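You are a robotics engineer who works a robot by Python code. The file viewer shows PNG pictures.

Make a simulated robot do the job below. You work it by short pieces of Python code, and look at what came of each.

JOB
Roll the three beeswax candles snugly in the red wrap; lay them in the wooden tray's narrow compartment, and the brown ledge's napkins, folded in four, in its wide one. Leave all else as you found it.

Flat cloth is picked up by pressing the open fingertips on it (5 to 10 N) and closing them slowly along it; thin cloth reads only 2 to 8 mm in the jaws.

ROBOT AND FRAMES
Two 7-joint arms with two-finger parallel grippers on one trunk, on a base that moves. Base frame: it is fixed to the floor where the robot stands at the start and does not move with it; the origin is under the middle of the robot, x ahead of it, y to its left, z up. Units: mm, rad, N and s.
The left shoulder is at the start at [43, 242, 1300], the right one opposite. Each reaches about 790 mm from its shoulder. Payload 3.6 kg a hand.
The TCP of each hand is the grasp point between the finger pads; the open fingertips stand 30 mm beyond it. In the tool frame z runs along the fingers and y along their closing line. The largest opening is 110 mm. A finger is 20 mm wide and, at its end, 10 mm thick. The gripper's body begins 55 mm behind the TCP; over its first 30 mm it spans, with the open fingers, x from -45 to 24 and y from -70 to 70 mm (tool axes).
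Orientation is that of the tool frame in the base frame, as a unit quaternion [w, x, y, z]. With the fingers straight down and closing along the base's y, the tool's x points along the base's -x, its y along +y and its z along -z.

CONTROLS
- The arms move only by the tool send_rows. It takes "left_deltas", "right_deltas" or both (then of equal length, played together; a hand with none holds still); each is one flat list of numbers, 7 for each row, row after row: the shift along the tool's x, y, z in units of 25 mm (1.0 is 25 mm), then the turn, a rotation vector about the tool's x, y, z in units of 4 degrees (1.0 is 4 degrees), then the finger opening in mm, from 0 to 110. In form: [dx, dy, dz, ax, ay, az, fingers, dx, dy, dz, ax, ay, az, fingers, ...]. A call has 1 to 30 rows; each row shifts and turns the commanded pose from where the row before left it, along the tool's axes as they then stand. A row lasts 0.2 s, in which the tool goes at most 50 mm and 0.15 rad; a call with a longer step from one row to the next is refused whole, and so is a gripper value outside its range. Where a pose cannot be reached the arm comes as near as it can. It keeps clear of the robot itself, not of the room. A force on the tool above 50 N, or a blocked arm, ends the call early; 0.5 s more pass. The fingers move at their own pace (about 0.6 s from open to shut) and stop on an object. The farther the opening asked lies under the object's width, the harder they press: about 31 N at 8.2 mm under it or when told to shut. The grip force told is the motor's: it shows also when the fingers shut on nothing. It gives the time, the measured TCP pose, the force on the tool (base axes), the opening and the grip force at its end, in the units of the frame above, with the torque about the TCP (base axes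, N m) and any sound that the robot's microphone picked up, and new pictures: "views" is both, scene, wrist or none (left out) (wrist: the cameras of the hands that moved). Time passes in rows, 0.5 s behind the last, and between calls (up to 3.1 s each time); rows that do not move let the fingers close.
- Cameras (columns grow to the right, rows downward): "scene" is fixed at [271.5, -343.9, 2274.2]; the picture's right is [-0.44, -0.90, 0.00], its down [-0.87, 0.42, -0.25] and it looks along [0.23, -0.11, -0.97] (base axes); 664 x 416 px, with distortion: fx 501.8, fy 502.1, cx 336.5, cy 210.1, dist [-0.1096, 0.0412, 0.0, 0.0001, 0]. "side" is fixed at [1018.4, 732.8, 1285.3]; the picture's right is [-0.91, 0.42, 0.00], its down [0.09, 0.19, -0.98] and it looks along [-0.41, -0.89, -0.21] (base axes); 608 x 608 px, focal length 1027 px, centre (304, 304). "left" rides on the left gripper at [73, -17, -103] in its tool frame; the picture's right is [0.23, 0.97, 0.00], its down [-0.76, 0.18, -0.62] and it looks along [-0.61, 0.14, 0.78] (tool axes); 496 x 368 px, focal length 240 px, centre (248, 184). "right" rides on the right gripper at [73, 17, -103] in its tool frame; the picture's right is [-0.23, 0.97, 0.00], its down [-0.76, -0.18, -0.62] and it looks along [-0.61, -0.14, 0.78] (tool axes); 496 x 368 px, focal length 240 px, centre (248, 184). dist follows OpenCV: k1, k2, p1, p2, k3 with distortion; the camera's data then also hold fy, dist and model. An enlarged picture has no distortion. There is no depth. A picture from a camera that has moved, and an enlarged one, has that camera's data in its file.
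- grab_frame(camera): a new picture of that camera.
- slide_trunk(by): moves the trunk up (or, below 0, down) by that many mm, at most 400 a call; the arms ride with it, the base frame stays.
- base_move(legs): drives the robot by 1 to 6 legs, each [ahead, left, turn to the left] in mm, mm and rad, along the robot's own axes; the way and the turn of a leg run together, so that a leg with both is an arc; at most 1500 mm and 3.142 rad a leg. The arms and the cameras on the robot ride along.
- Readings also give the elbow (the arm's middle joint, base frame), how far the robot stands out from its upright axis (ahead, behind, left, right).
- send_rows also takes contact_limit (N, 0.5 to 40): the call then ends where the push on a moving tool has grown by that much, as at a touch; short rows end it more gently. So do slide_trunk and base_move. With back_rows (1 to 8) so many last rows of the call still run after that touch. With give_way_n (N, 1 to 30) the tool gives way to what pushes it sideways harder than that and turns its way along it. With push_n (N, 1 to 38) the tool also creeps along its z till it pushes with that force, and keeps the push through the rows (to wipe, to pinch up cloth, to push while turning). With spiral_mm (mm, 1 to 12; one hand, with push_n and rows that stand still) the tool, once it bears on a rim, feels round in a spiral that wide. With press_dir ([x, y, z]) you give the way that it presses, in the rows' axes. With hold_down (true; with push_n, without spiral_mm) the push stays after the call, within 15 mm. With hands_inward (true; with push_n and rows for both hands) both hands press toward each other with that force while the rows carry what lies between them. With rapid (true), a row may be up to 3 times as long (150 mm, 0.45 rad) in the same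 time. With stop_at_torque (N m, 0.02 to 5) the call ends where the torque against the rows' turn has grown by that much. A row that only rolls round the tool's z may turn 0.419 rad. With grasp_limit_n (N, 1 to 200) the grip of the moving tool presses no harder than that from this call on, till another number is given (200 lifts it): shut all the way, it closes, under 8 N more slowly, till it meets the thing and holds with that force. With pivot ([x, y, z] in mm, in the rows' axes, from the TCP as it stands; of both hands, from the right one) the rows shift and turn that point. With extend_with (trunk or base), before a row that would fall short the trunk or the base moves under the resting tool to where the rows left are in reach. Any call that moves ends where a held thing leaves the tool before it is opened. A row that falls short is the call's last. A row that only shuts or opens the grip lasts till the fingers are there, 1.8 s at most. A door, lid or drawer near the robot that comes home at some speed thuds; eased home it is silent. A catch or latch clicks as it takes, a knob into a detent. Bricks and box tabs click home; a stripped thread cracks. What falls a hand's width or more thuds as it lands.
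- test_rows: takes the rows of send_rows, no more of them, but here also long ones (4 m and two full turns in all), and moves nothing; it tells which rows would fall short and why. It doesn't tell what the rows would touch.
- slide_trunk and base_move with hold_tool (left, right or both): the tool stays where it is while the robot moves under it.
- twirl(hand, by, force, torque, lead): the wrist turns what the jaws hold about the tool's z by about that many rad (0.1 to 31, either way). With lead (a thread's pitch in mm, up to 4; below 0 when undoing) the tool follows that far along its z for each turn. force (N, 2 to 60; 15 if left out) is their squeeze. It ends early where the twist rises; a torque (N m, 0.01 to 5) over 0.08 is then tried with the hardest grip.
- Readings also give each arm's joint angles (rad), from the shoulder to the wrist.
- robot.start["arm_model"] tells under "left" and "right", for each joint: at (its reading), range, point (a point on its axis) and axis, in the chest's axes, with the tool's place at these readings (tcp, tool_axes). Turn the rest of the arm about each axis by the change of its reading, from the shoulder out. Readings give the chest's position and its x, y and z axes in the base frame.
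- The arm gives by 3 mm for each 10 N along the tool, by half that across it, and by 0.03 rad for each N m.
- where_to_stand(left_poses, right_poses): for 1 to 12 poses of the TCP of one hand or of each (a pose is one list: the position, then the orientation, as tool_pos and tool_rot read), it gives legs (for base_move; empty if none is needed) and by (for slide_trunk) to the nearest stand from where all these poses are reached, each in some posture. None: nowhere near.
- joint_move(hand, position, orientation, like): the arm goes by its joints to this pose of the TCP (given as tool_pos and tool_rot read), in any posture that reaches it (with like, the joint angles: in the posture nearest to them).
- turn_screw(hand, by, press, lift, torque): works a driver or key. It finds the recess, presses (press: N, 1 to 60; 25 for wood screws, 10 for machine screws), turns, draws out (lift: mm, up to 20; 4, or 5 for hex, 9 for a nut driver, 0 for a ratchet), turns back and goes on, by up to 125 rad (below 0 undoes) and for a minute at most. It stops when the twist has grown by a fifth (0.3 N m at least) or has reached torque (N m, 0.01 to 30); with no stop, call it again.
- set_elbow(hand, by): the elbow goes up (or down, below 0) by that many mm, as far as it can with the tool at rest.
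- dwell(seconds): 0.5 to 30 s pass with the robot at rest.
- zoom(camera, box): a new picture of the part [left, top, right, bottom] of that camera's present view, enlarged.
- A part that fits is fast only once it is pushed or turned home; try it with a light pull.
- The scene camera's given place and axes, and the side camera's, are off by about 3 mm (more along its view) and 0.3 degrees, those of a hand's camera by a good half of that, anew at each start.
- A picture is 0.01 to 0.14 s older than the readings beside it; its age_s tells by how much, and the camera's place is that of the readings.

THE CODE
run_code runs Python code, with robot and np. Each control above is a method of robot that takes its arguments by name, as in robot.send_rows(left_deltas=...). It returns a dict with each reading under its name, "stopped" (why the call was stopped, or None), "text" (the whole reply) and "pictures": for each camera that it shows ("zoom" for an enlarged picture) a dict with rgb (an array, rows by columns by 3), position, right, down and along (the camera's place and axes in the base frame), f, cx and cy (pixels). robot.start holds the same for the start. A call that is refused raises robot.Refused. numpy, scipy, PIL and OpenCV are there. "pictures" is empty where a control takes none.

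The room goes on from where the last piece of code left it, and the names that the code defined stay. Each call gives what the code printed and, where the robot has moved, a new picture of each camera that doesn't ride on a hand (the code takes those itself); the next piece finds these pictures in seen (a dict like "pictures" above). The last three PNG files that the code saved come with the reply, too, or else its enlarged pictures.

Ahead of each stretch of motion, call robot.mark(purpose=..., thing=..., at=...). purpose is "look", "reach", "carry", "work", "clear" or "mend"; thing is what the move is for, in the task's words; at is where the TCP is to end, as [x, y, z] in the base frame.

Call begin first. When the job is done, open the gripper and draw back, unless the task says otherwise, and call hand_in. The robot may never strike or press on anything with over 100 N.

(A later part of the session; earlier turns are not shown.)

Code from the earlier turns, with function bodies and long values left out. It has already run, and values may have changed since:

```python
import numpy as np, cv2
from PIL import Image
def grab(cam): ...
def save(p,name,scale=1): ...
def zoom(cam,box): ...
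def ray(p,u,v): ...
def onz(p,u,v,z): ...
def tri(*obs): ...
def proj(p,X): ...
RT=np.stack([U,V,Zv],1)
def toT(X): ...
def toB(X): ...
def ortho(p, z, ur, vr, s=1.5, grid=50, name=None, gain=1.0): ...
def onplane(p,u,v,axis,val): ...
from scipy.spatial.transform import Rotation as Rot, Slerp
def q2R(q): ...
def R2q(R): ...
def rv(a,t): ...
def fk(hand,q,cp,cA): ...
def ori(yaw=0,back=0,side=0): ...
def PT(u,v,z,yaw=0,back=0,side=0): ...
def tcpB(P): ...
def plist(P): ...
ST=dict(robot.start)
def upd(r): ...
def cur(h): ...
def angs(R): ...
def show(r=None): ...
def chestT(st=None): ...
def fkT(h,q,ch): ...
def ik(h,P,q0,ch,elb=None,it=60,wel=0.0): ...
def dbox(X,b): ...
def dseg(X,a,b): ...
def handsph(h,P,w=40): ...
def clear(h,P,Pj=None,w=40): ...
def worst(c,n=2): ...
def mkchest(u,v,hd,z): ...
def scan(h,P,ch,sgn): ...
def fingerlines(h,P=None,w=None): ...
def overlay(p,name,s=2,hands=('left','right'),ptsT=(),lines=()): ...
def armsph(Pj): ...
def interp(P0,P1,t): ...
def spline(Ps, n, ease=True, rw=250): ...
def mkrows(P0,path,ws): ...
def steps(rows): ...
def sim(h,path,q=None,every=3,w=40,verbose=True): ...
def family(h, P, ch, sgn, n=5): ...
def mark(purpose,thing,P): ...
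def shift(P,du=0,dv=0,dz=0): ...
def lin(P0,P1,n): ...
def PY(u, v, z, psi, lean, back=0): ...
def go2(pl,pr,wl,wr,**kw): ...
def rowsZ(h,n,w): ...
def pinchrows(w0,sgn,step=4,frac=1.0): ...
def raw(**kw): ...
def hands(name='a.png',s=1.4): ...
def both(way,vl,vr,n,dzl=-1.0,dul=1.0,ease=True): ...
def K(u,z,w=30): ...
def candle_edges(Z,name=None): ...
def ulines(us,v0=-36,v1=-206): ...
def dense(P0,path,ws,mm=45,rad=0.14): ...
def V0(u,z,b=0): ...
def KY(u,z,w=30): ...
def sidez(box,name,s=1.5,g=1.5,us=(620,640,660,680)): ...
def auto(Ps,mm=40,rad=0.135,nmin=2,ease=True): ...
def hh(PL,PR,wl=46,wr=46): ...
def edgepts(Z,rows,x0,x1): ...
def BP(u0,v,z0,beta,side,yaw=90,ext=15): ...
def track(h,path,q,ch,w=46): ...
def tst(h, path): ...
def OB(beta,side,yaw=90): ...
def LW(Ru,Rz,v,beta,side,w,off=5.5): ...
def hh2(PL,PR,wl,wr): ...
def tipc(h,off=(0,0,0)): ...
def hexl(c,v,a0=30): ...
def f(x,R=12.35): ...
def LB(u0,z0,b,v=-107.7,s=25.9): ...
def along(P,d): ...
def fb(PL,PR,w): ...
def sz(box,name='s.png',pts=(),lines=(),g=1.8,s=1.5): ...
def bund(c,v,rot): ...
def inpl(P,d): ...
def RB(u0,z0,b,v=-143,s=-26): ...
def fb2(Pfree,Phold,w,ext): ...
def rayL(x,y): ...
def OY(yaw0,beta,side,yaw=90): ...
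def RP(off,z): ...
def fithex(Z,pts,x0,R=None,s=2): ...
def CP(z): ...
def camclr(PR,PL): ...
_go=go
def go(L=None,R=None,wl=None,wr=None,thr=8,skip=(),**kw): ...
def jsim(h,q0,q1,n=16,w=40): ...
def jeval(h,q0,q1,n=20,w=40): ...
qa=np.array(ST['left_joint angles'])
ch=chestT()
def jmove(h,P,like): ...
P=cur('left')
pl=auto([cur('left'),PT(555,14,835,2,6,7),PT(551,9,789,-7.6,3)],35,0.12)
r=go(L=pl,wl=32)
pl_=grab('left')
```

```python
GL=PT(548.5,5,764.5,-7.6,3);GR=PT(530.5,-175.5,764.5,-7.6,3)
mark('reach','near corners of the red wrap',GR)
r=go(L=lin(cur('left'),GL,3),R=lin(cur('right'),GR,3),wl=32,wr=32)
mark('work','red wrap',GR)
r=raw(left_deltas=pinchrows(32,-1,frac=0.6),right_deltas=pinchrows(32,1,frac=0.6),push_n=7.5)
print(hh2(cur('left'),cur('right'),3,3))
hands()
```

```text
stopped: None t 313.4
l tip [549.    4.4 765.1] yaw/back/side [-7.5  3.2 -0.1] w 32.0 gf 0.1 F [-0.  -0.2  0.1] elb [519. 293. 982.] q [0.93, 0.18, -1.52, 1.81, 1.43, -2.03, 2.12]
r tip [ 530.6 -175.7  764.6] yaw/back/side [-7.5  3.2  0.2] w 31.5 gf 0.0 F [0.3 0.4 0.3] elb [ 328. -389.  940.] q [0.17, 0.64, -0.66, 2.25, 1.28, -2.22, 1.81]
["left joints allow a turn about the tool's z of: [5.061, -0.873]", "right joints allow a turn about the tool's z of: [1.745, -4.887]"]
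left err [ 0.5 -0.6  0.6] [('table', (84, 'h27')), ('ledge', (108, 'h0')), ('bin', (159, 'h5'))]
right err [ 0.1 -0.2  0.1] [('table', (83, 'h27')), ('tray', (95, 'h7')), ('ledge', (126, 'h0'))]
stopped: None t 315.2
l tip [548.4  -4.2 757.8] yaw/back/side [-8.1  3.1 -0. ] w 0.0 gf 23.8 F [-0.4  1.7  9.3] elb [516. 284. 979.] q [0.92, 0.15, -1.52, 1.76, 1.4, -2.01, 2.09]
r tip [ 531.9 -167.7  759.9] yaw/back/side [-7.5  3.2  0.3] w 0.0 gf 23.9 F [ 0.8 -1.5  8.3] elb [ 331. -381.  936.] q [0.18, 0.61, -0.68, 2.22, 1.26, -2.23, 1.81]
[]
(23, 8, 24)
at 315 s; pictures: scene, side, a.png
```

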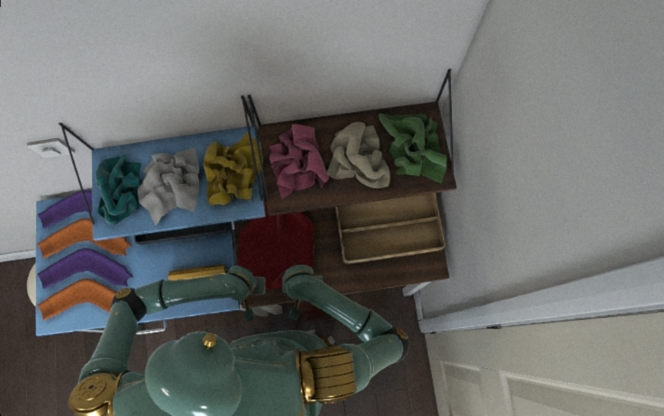

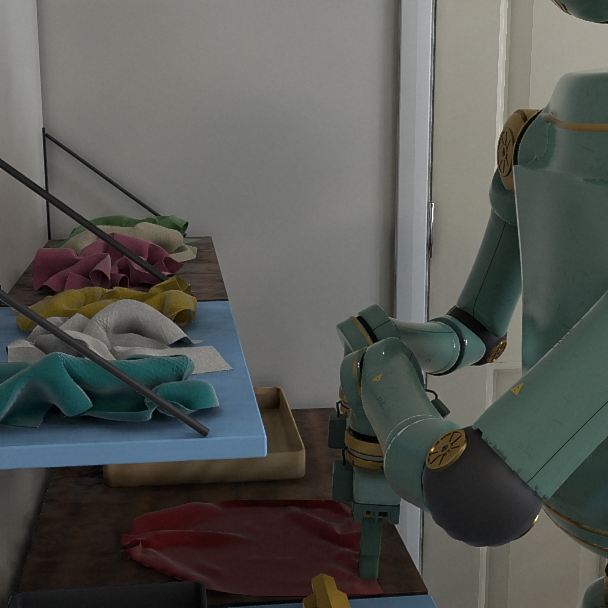

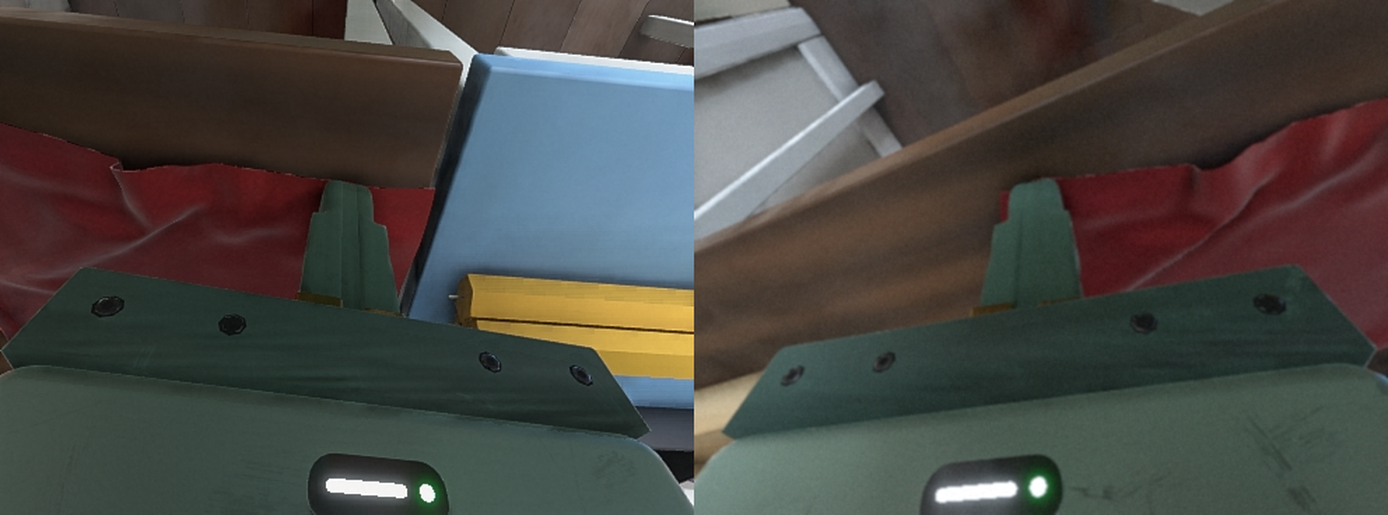

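```python
GL=PT(556,0,778,-7.6,0);GR=PT(541,-160,778,-7.6,0)
mark('mend','near corners of the red wrap',PT(541,-160,760,-7.6,0))
pl=[shift(cur('left'),0,0,9)]+lin(shift(cur('left'),0,0,9),GL,3);pr=[shift(cur('right'),0,0,9)]+lin(shift(cur('right'),0,0,9),GR,3)
print(hh2(GL,GR,32,32))
r=go(L=pl,R=pr,wl=[0,32,32,32],wr=[0,32,32,32])
a=ortho(grab('left'),758,(490,620),(-110,60),4,20,None,1.3);b=ortho(grab('right'),760,(490,620),(-230,-60),4,20,None,1.3)
Image.fromarray(np.hstack([np.array(a),np.array(b)])).save('a.png');hands('b.png')
```

```text
(20, 7, 23)
stopped: None t 316.5
l tip [555.9   0.7 774.8] yaw/back/side [-7.2 -0.  -0.1] w 32.0 gf 0.0 F [-0.  -0.2  0. ] elb [525. 288. 990.] q [0.96, 0.16, -1.49, 1.77, 1.52, -2.04, 2.1]
r tip [ 541.7 -159.4  776.1] yaw/back/side [-7.6 -0.1 -0.1] w 32.0 gf 0.1 F [0.1 0.1 0.6] elb [ 358. -375.  937.] q [0.29, 0.59, -0.7, 2.2, 1.47, -2.37, 1.94]
["left joints allow a turn about the tool's z of: [5.061, -0.873]", "right joints allow a turn about the tool's z of: [1.047, -4.887]"]
left err [-0.1  0.7 -3.2] [('ledge', (87, 'h0')), ('table', (94, 'h27')), ('bin', (153, 'h5'))]
right err [ 0.7  0.6 -1.9] [('table', (95, 'h27')), ('ledge', (100, 'h0')), ('tray', (106, 'h7'))]
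at 316 s; pictures: scene, side, a.png, b.png
```

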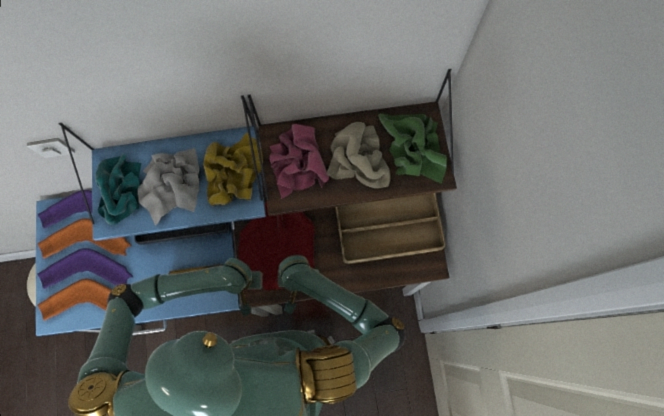

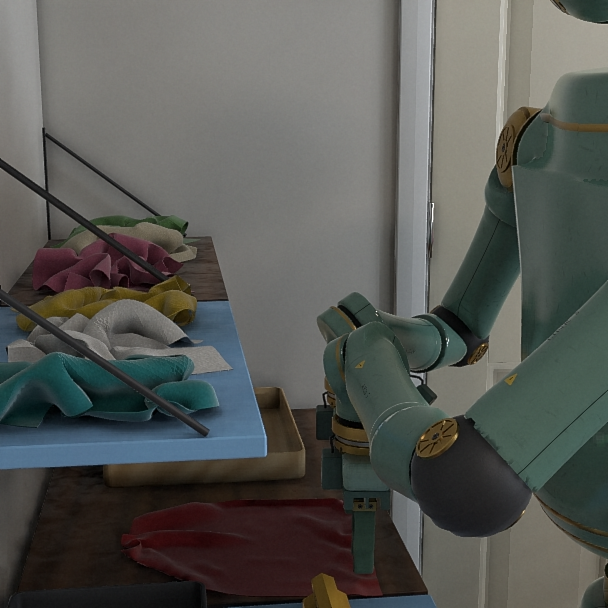

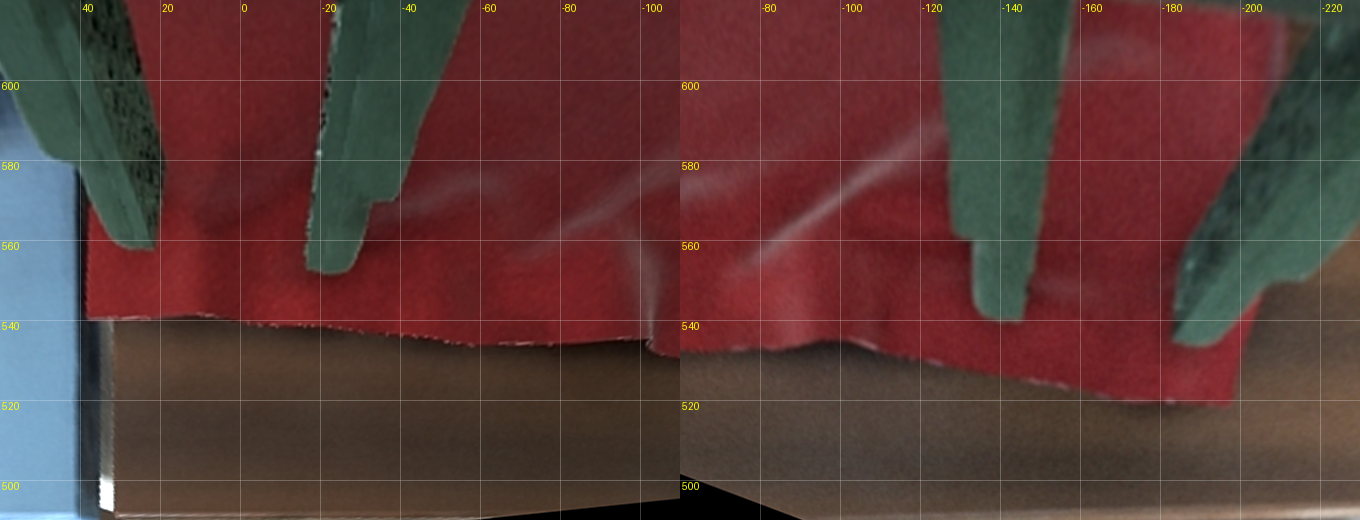

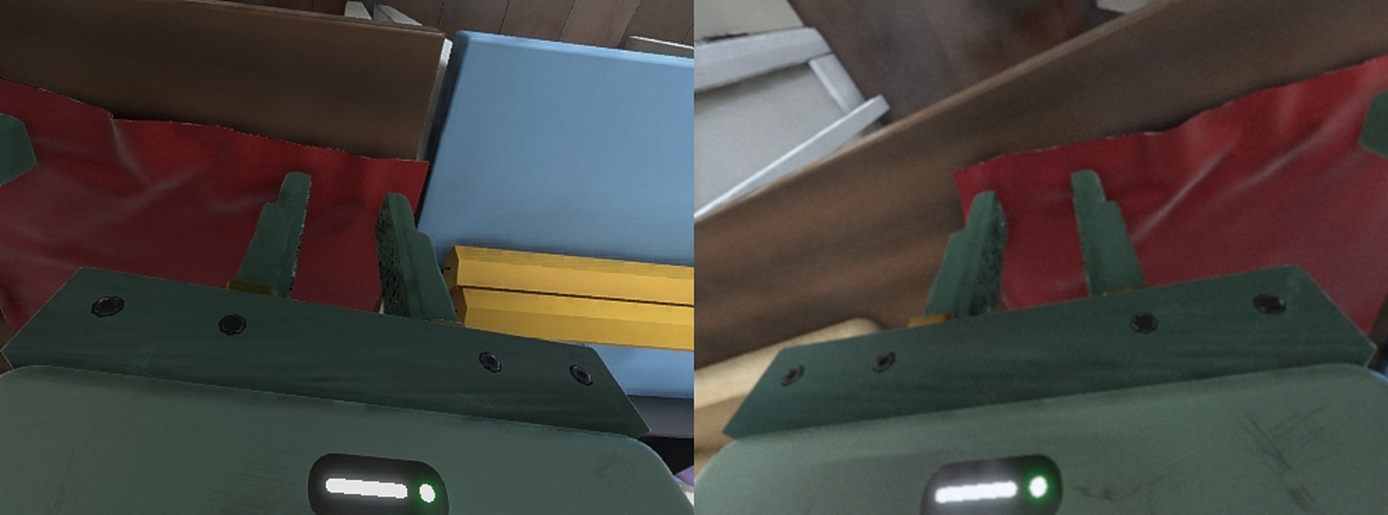

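```python
GL=PT(556,4,760,-7.6,0);GR=PT(537.5,-169,762,-7.6,0)
r=go(L=lin(cur('left'),GL,2),R=lin(cur('right'),GR,2),wl=32,wr=32)
def pinch2(w0,sgn,frac=1.0,pre=3): return [0.,0,0,0,0,0,float(w0)]*pre+pinchrows(w0,sgn,frac=frac)
mark('work','red wrap',GR)
r=raw(left_deltas=pinch2(32,-1,0.55),right_deltas=pinch2(32,1,0.55),push_n=8)
print(hh2(cur('left'),cur('right'),3,3))
hands()
```

```text
stopped: None t 317.3
l tip [555.8   3.1 760.6] yaw/back/side [-7.8 -0.  -0.1] w 32.0 gf 0.0 F [ 0.1 -0.3  0.2] elb [520. 290. 983.] q [0.93, 0.17, -1.49, 1.74, 1.47, -2.0, 2.05]
r tip [ 537.6 -169.2  762.7] yaw/back/side [-7.5 -0.1 -0.1] w 32.0 gf 0.1 F [0.1 0.4 0.3] elb [ 344. -380.  937.] q [0.23, 0.61, -0.67, 2.18, 1.39, -2.29, 1.85]
["left joints allow a turn about the tool's z of: [5.061, -1.222]", "right joints allow a turn about the tool's z of: [1.571, -4.887]"]
left err [-0.2 -0.9  0.6] [('table', (80, 'h27')), ('ledge', (91, 'h0')), ('bin', (146, 'h5'))]
right err [ 0.1 -0.2  0.7] [('table', (82, 'h27')), ('tray', (92, 'h7')), ('ledge', (107, 'h0'))]
stopped: None t 319.7
l tip [555.   -4.4 757.6] yaw/back/side [-7.8  0.2 -0. ] w 2.2 gf 4.5 F [0.  1.3 6.4] elb [519. 282. 982.] q [0.93, 0.14, -1.5, 1.72, 1.46, -1.99, 2.04]
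r tip [ 538.  -162.5  759.7] yaw/back/side [-7.5 -0.2  0.1] w 2.2 gf 6.0 F [-0.4 -1.8  8.7] elb [ 347. -374.  934.] q [0.25, 0.59, -0.7, 2.17, 1.38, -2.3, 1.86]
[]
(18, 8, 24)
at 320 s; pictures: scene, side, a.png
```

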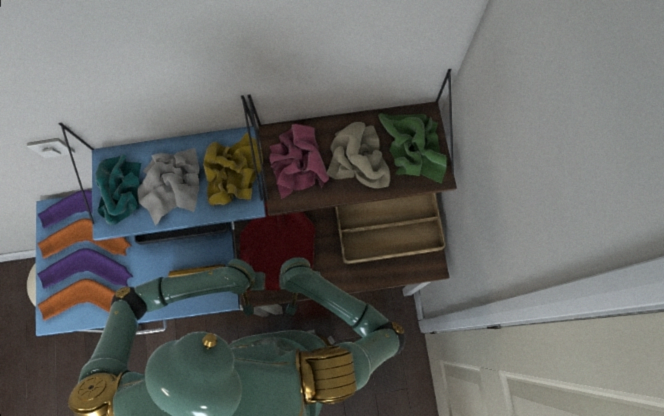

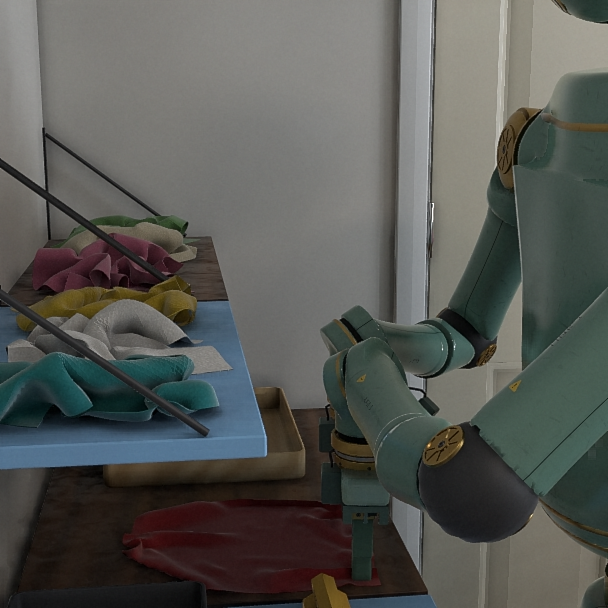

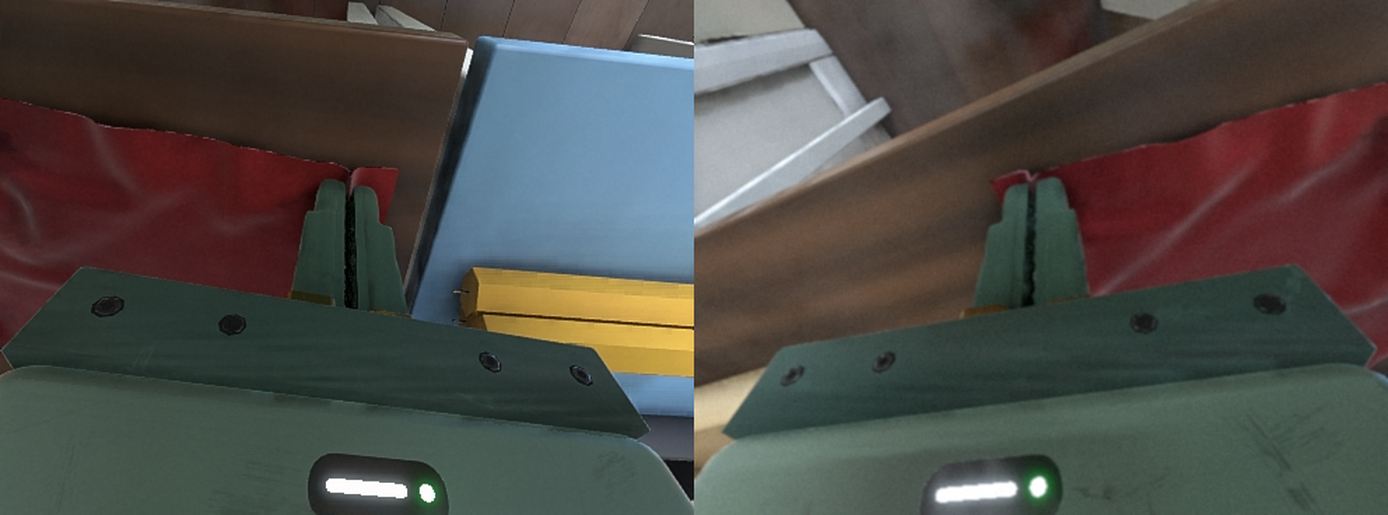

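```python
OFFL=np.array([-4,10,-2.])
def two(u,v,z,yaw,back,sep=149,side=0):
    e=np.array([-np.sin(np.radians(yaw)),np.cos(np.radians(yaw)),0]);c=np.array([u,v,z],float)
    Rz=rv([0,0,1],np.radians(yaw))
    return (c+e*sep/2+OFFL,Rz@ori(0,back,side)),(c-e*sep/2,Rz@ori(0,back,-side))
def path2(way,n=None,mm=35,rad=0.12,ease=True):
    L=[cur('left')]+[w[0] for w in way];R=[cur('right')]+[w[1] for w in way]
    from scipy.interpolate import PchipInterpolator
    d=[max(np.linalg.norm(b[0]-a[0]),np.linalg.norm(f[0]-e[0]),250*np.linalg.norm(Rot.from_matrix(b[1]@a[1].T).as_rotvec()),250*np.linalg.norm(Rot.from_matrix(f[1]@e[1].T).as_rotvec()),1e-3) for a,b,e,f in zip(L,L[1:],R,R[1:])]
    s=np.r_[0,np.cumsum(d)]
    def mk(Ps,n):
        pos=PchipInterpolator(s,np.array([p[0] for p in Ps]));sl=Slerp(s,Rot.from_matrix([p[1] for p in Ps]))
        t=np.arange(1,n+1)/n
        if ease:t=0.5*t+0.5*(0.5-0.5*np.cos(np.pi*t))
        return [(pos(x),sl(x).as_matrix()) for x in np.clip(t*s[-1],0,s[-1])]
    k=n or 2
    while True:
        pl,pr=mk(L,k),mk(R,k);a=steps(mkrows(L[0],pl,0));b=steps(mkrows(R[0],pr,0))
        if n or(max(a[0],b[0])<=mm and max(a[1],b[1])<=rad): return pl,pr
        k+=1
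way=[two(550,-91,800,-7.5,0),two(538,-108,900,-4,-10,side=2),two(495,-129,1000,0,-22,side=3),two(472,-131,1058,0,-26,side=3)]
pl,pr=path2(way,mm=30);print(len(pl),min(hh2(a,b,3,3)[0] for a,b in zip(pl,pr)))
qL=sim('left',pl,every=5,w=3);qR=sim('right',pr,every=5,w=3)
print(robot.test_rows(left_deltas=mkrows(cur('left'),pl,0),right_deltas=mkrows(cur('right'),pr,0))['text'])
```

```text
14 18
0 [556.  -5. 771.] e0 elb [524. 283. 988.] [0.95, 0.14, -1.49, 1.74, 1.5, -2.03, 2.08] [('ledge', (89, 'h0')), ('table', (90, 'h27'))]
5 [542. -21. 886.] e0 elb [ 573.  269. 1057.] [1.22, 0.09, -1.42, 1.83, 2.03, -2.17, 2.36] [('ledge', (66, 'a9')), ('rod', (116, 'a9'))]
10 [ 487.  -45. 1008.] e0 elb [ 600.  244. 1137.] [1.48, 0.01, -1.34, 1.84, 2.51, -2.1, 2.56] [('ledge', (75, 'a9')), ('rod', (126, 'a9'))]
13 [ 468.  -46. 1056.] e0 elb [ 604.  238. 1170.] [1.58, -0.01, -1.29, 1.84, 2.66, -2.08, 2.61] [('ledge', (97, 'a9')), ('rod', (144, 'a9'))]
left min [('ledge', (60, 'a9', 6)), ('table', (90, 'h27', 0)), ('rod', (112, 'a9', 6)), ('bin', (153, 'h5', 0))]
0 [ 539. -163.  773.] e0 elb [ 353. -377.  938.] [0.27, 0.6, -0.69, 2.2, 1.45, -2.35, 1.92] [('table', (92, 'h28')), ('tray', (102, 'h7'))]
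5 [ 534. -180.  888.] e0 elb [ 433. -431. 1019.] [0.7, 0.83, -0.8, 2.33, 2.23, -2.53, 2.29] [('ledge', (84, 'h0')), ('rod', (133, 'h0'))]
10 [ 491. -204. 1010.] e0 elb [ 464. -474. 1149.] [1.34, 1.05, -1.11, 2.36, 2.83, -2.34, 2.23] [('wallR', (106, 'a9')), ('frame', (109, 'a9'))]
13 [ 472. -206. 1058.] e99 elb [ 391. -432. 1405.] [2.94, 0.81, -2.56, 2.38, 2.83, -1.43, 1.29] [('frame', (136, 'a9')), ('wallR', (148, 'a9'))]
right min [('ledge', (82, 'h0', 4)), ('table', (92, 'h28', 0)), ('wallR', (99, 'a9', 11)), ('frame', (99, 'a9', 12))]
every row is in reach
at 320 s; pictures: scene, side
```

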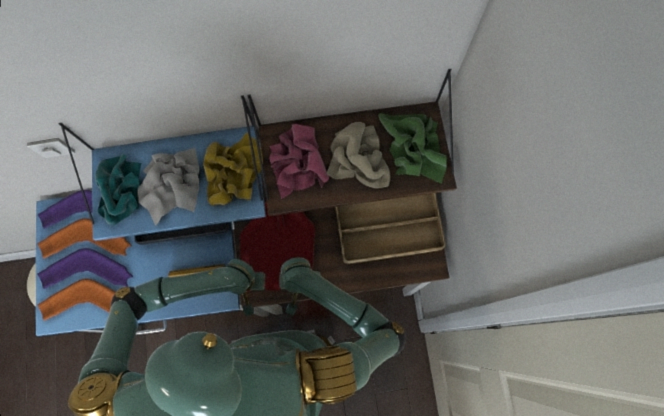

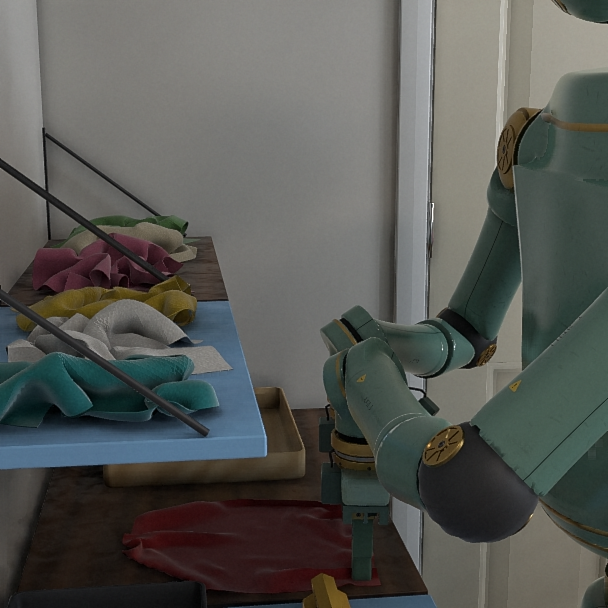

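```python
way=[two(550,-91,800,-7.5,0),two(540,-108,900,-4,-7,side=2),two(505,-129,1000,0,-16,side=3),two(480,-131,1055,0,-20,side=3)]
pl,pr=path2(way,mm=26);print(len(pl))
mark('work','red wrap',pr[-1])
r=_go(L=pl,R=pr,wl=0,wr=0)
hands()
```

```text
15
stopped: None t 323.3
l tip [ 475.8  -46.  1050.6] yaw/back/side [  0.3 -20.1   3.1] w 2.2 gf 3.5 F [ 0.   0.  -0.1] elb [ 605.  238. 1177.] q [1.61, -0.0, -1.3, 1.89, 2.59, -2.08, 2.64]
r tip [ 479.2 -205.8 1051.7] yaw/back/side [ -0.3 -19.7  -3.3] w 2.2 gf 5.7 F [0.1 0.3 0.2] elb [ 453. -486. 1220.] q [1.81, 1.13, -1.43, 2.43, 2.86, -2.12, 2.09]
["left joints allow a turn about the tool's z of: [6.109, -1.047]", "right joints allow a turn about the tool's z of: [1.571, -5.061]"]
left err [-0.2  0.5 -2.4] [('ledge', (102, 'a9')), ('rod', (147, 'a9')), ('wallB', (283, 'a9'))]
right err [-0.8 -0.3 -3.3] [('frame', (93, 'a9')), ('wallR', (94, 'a9')), ('ledge', (157, 'h5'))]
at 324 s; pictures: scene, side, a.png
```

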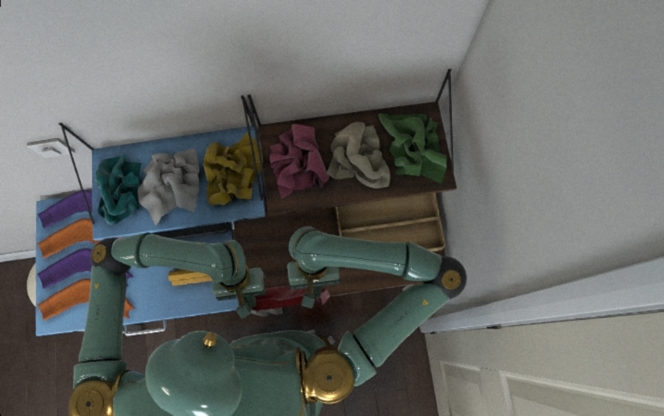

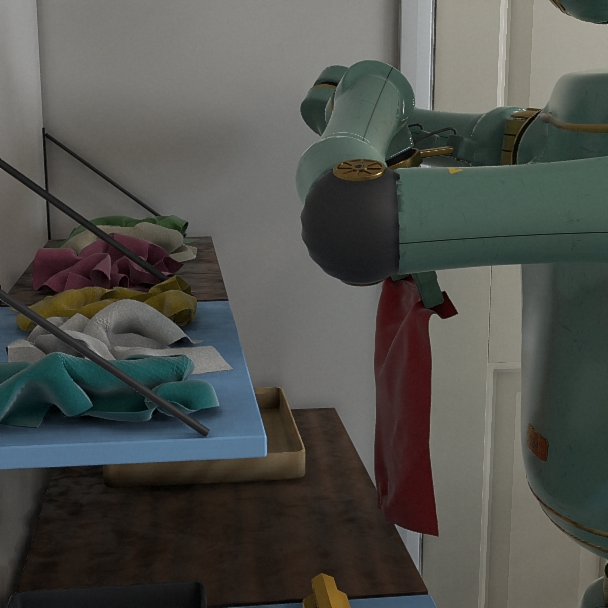

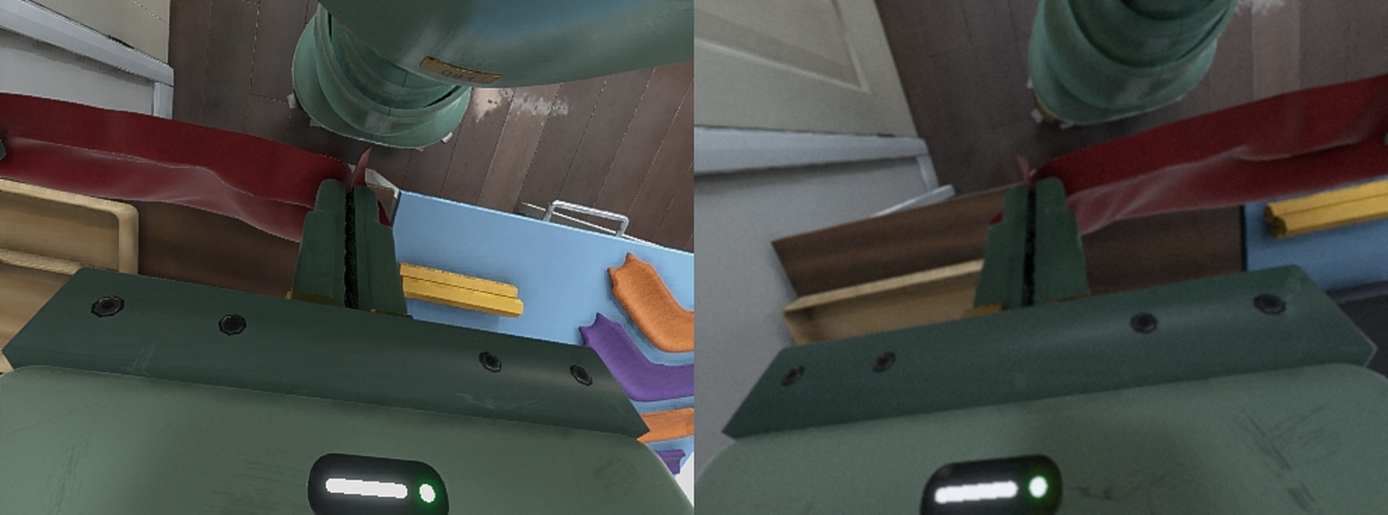

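```python
Zs=sz([290,260,590,560],'a.png',pts=[(494,-30,755),(494,-130,755),(494,-250,755),(480,-30,770),(480,-130,770),(480,-250,770)],g=1.6,s=1.5)
Z=zoom('scene',[230,260,350,340]);save(np.clip(Z['rgb']*1.6,0,255).astype(np.uint8),'b.png',1.3)
```

```text
at 326 s; pictures: a.png, b.png
```

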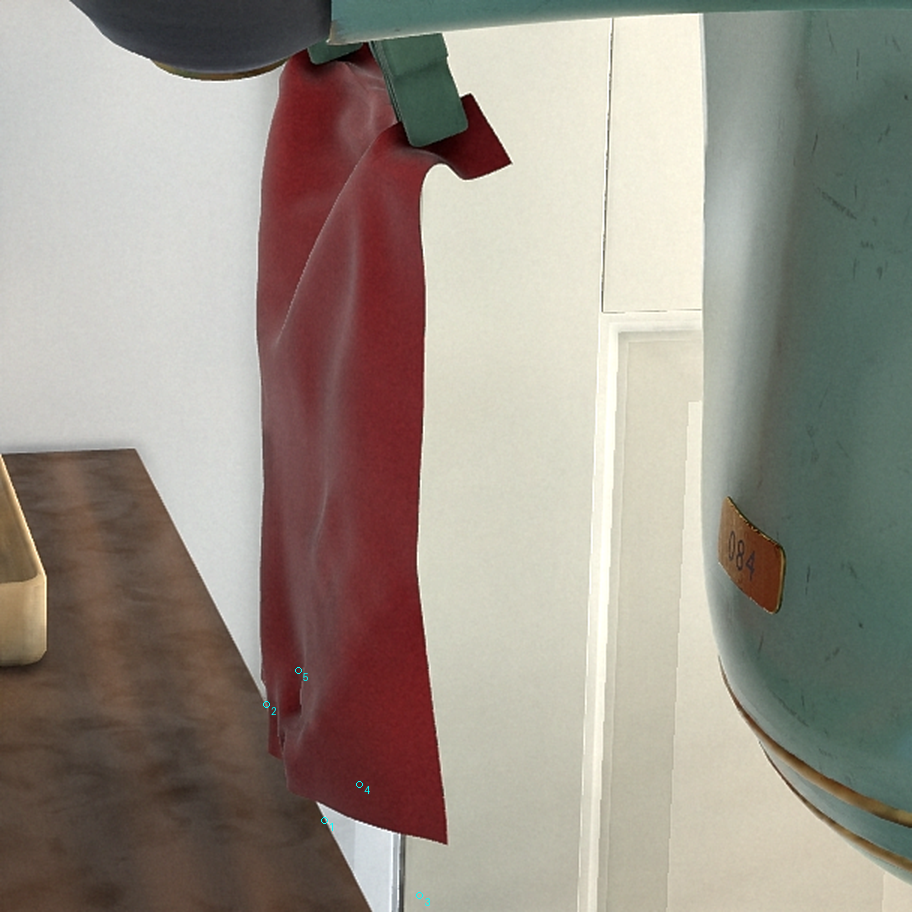

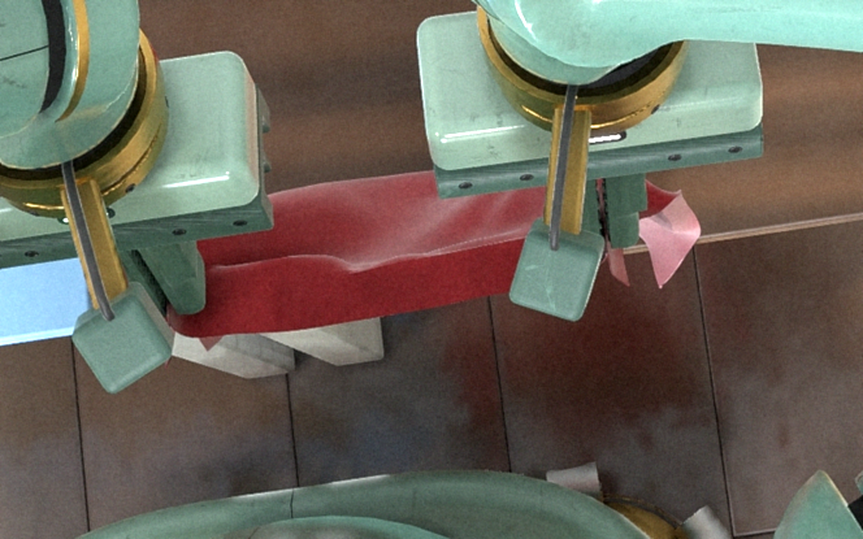

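```python
way=[two(510,-131,1020,0,-15,side=3),two(580,-131,950,0,-4,side=3),two(650,-131,880,0,14,side=3),two(720,-131,815,0,29,side=3),two(768,-131,777,0,36,side=2),two(792,-131,770,0,38,side=2)]
pl,pr=path2(way,mm=26);print(len(pl),min(hh2(a,b,3,3)[0] for a,b in zip(pl,pr)))
qL=sim('left',pl,every=4,w=3);qR=sim('right',pr,every=4,w=3)
print(robot.test_rows(left_deltas=mkrows(cur('left'),pl,0),right_deltas=mkrows(cur('right'),pr,0))['text'])
```

```text
20 23
0 [ 484.  -46. 1042.] e0 elb [ 606.  239. 1172.] [1.59, -0.0, -1.31, 1.88, 2.55, -2.09, 2.63] [('ledge', (98, 'a9')), ('rod', (144, 'a9'))]
4 [534. -46. 990.] e0 elb [ 601.  245. 1139.] [1.49, 0.02, -1.36, 1.83, 2.33, -2.15, 2.55] [('ledge', (75, 'a9')), ('rod', (125, 'a9'))]
8 [605. -46. 919.] e0 elb [ 585.  249. 1082.] [1.31, 0.03, -1.38, 1.76, 1.9, -2.18, 2.4] [('ledge', (45, 'h5')), ('rod', (106, 'h6'))]
12 [682. -46. 844.] e0 elb [ 555.  249. 1026.] [1.11, 0.03, -1.42, 1.62, 1.25, -1.98, 2.12] [('ledge', (37, 'h1')), ('rod', (96, 'h0'))]
16 [749. -46. 784.] e0 elb [ 546.  235. 1015.] [1.07, -0.01, -1.54, 1.33, 0.83, -1.59, 1.96] [('ledge', (39, 'h0')), ('bin', (65, 'h25'))]
19 [788. -46. 768.] e0 elb [ 547.  217. 1020.] [1.09, -0.07, -1.58, 1.13, 0.71, -1.4, 1.89] [('bin', (37, 'h25')), ('ledge', (45, 'h0'))]
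left min [('ledge', (32, 'h0', 14)), ('bin', (37, 'h25', 19)), ('table', (55, 'h3', 19)), ('rod', (93, 'h0', 13))]
0 [ 487. -206. 1043.] e0 elb [ 455. -486. 1215.] [1.78, 1.13, -1.43, 2.42, 2.8, -2.11, 2.06] [('wallR', (94, 'a9')), ('frame', (94, 'a9'))]
4 [ 538. -206.  992.] e0 elb [ 462. -481. 1185.] [1.6, 1.1, -1.41, 2.36, 2.45, -2.03, 1.95] [('ledge', (95, 'h5')), ('wallR', (99, 'a9'))]
8 [ 609. -206.  921.] e0 elb [ 463. -474. 1140.] [1.33, 1.06, -1.36, 2.27, 1.9, -1.84, 1.78] [('ledge', (40, 'h5')), ('wallR', (106, 'a9'))]
12 [ 686. -206.  846.] e0 elb [ 456. -462. 1088.] [1.07, 0.99, -1.35, 2.13, 1.23, -1.52, 1.63] [('ledge', (32, 'h1')), ('rod', (103, 'h24'))]
16 [ 753. -206.  786.] e0 elb [ 461. -435. 1048.] [0.94, 0.86, -1.36, 1.86, 0.78, -1.23, 1.57] [('ledge', (34, 'h0')), ('tray', (57, 'h9'))]
19 [ 792. -206.  770.] e0 elb [ 473. -416. 1036.] [0.94, 0.78, -1.36, 1.69, 0.66, -1.1, 1.52] [('ledge', (41, 'h0')), ('tray', (42, 'h9'))]
right min [('ledge', (28, 'h0', 14)), ('tray', (42, 'h9', 19)), ('table', (57, 'h3', 19)), ('wallR', (94, 'a9', 0))]
every row is in reach
at 326 s; pictures: scene, side
```

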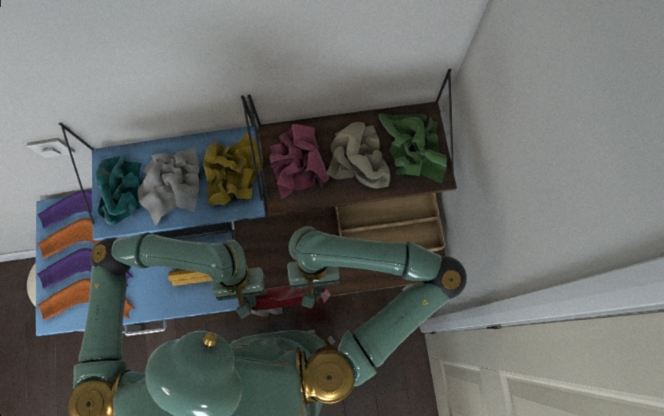

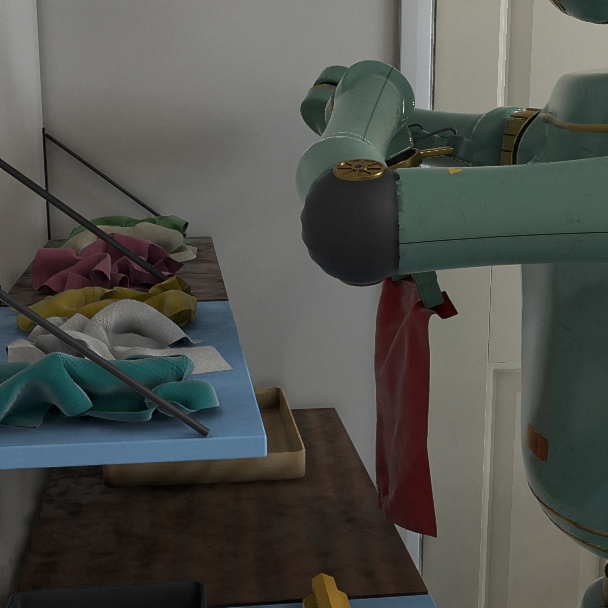

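```python
way[-1]=two(784,-131,772,0,37.5,side=2)
pl,pr=path2(way,mm=24)
mark('work','red wrap',pr[-1])
r=go(L=pl,R=pr,wl=0,wr=0)
hands()
Z=zoom('scene',[225,195,365,315]);ortho(Z,756,(440,820),(-330,100),2,50,'b.png',1.3)
Zs=sz([100,400,440,608],'c.png',g=1.8,s=1.5)
```

```text
stopped: None t 330.8
l tip [781.3 -47.9 770.4] yaw/back/side [-0.3 37.7  2.2] w 2.2 gf 4.2 F [-0.1 -0.3  0.1] elb [ 547.  221. 1018.] q [1.09, -0.06, -1.58, 1.18, 0.72, -1.44, 1.91]
r tip [ 783.3 -205.4  771.9] yaw/back/side [-0.1 37.2 -2. ] w 2.2 gf 5.5 F [0.1 0.3 0.3] elb [ 470. -419. 1036.] q [0.93, 0.8, -1.35, 1.73, 0.68, -1.13, 1.54]
["left joints allow a turn about the tool's z of: [5.236, -1.571]", "right joints allow a turn about the tool's z of: [2.618, -5.411]"]
left err [ 1.3 -1.4  0.4] [('bin', (41, 'h25')), ('ledge', (44, 'h0')), ('table', (58, 'h3'))]
right err [-0.7  0.1 -0.1] [('ledge', (40, 'h0')), ('tray', (44, 'h9')), ('table', (61, 'h3'))]
at 331 s; pictures: scene, side, a.png, b.png, c.png
```

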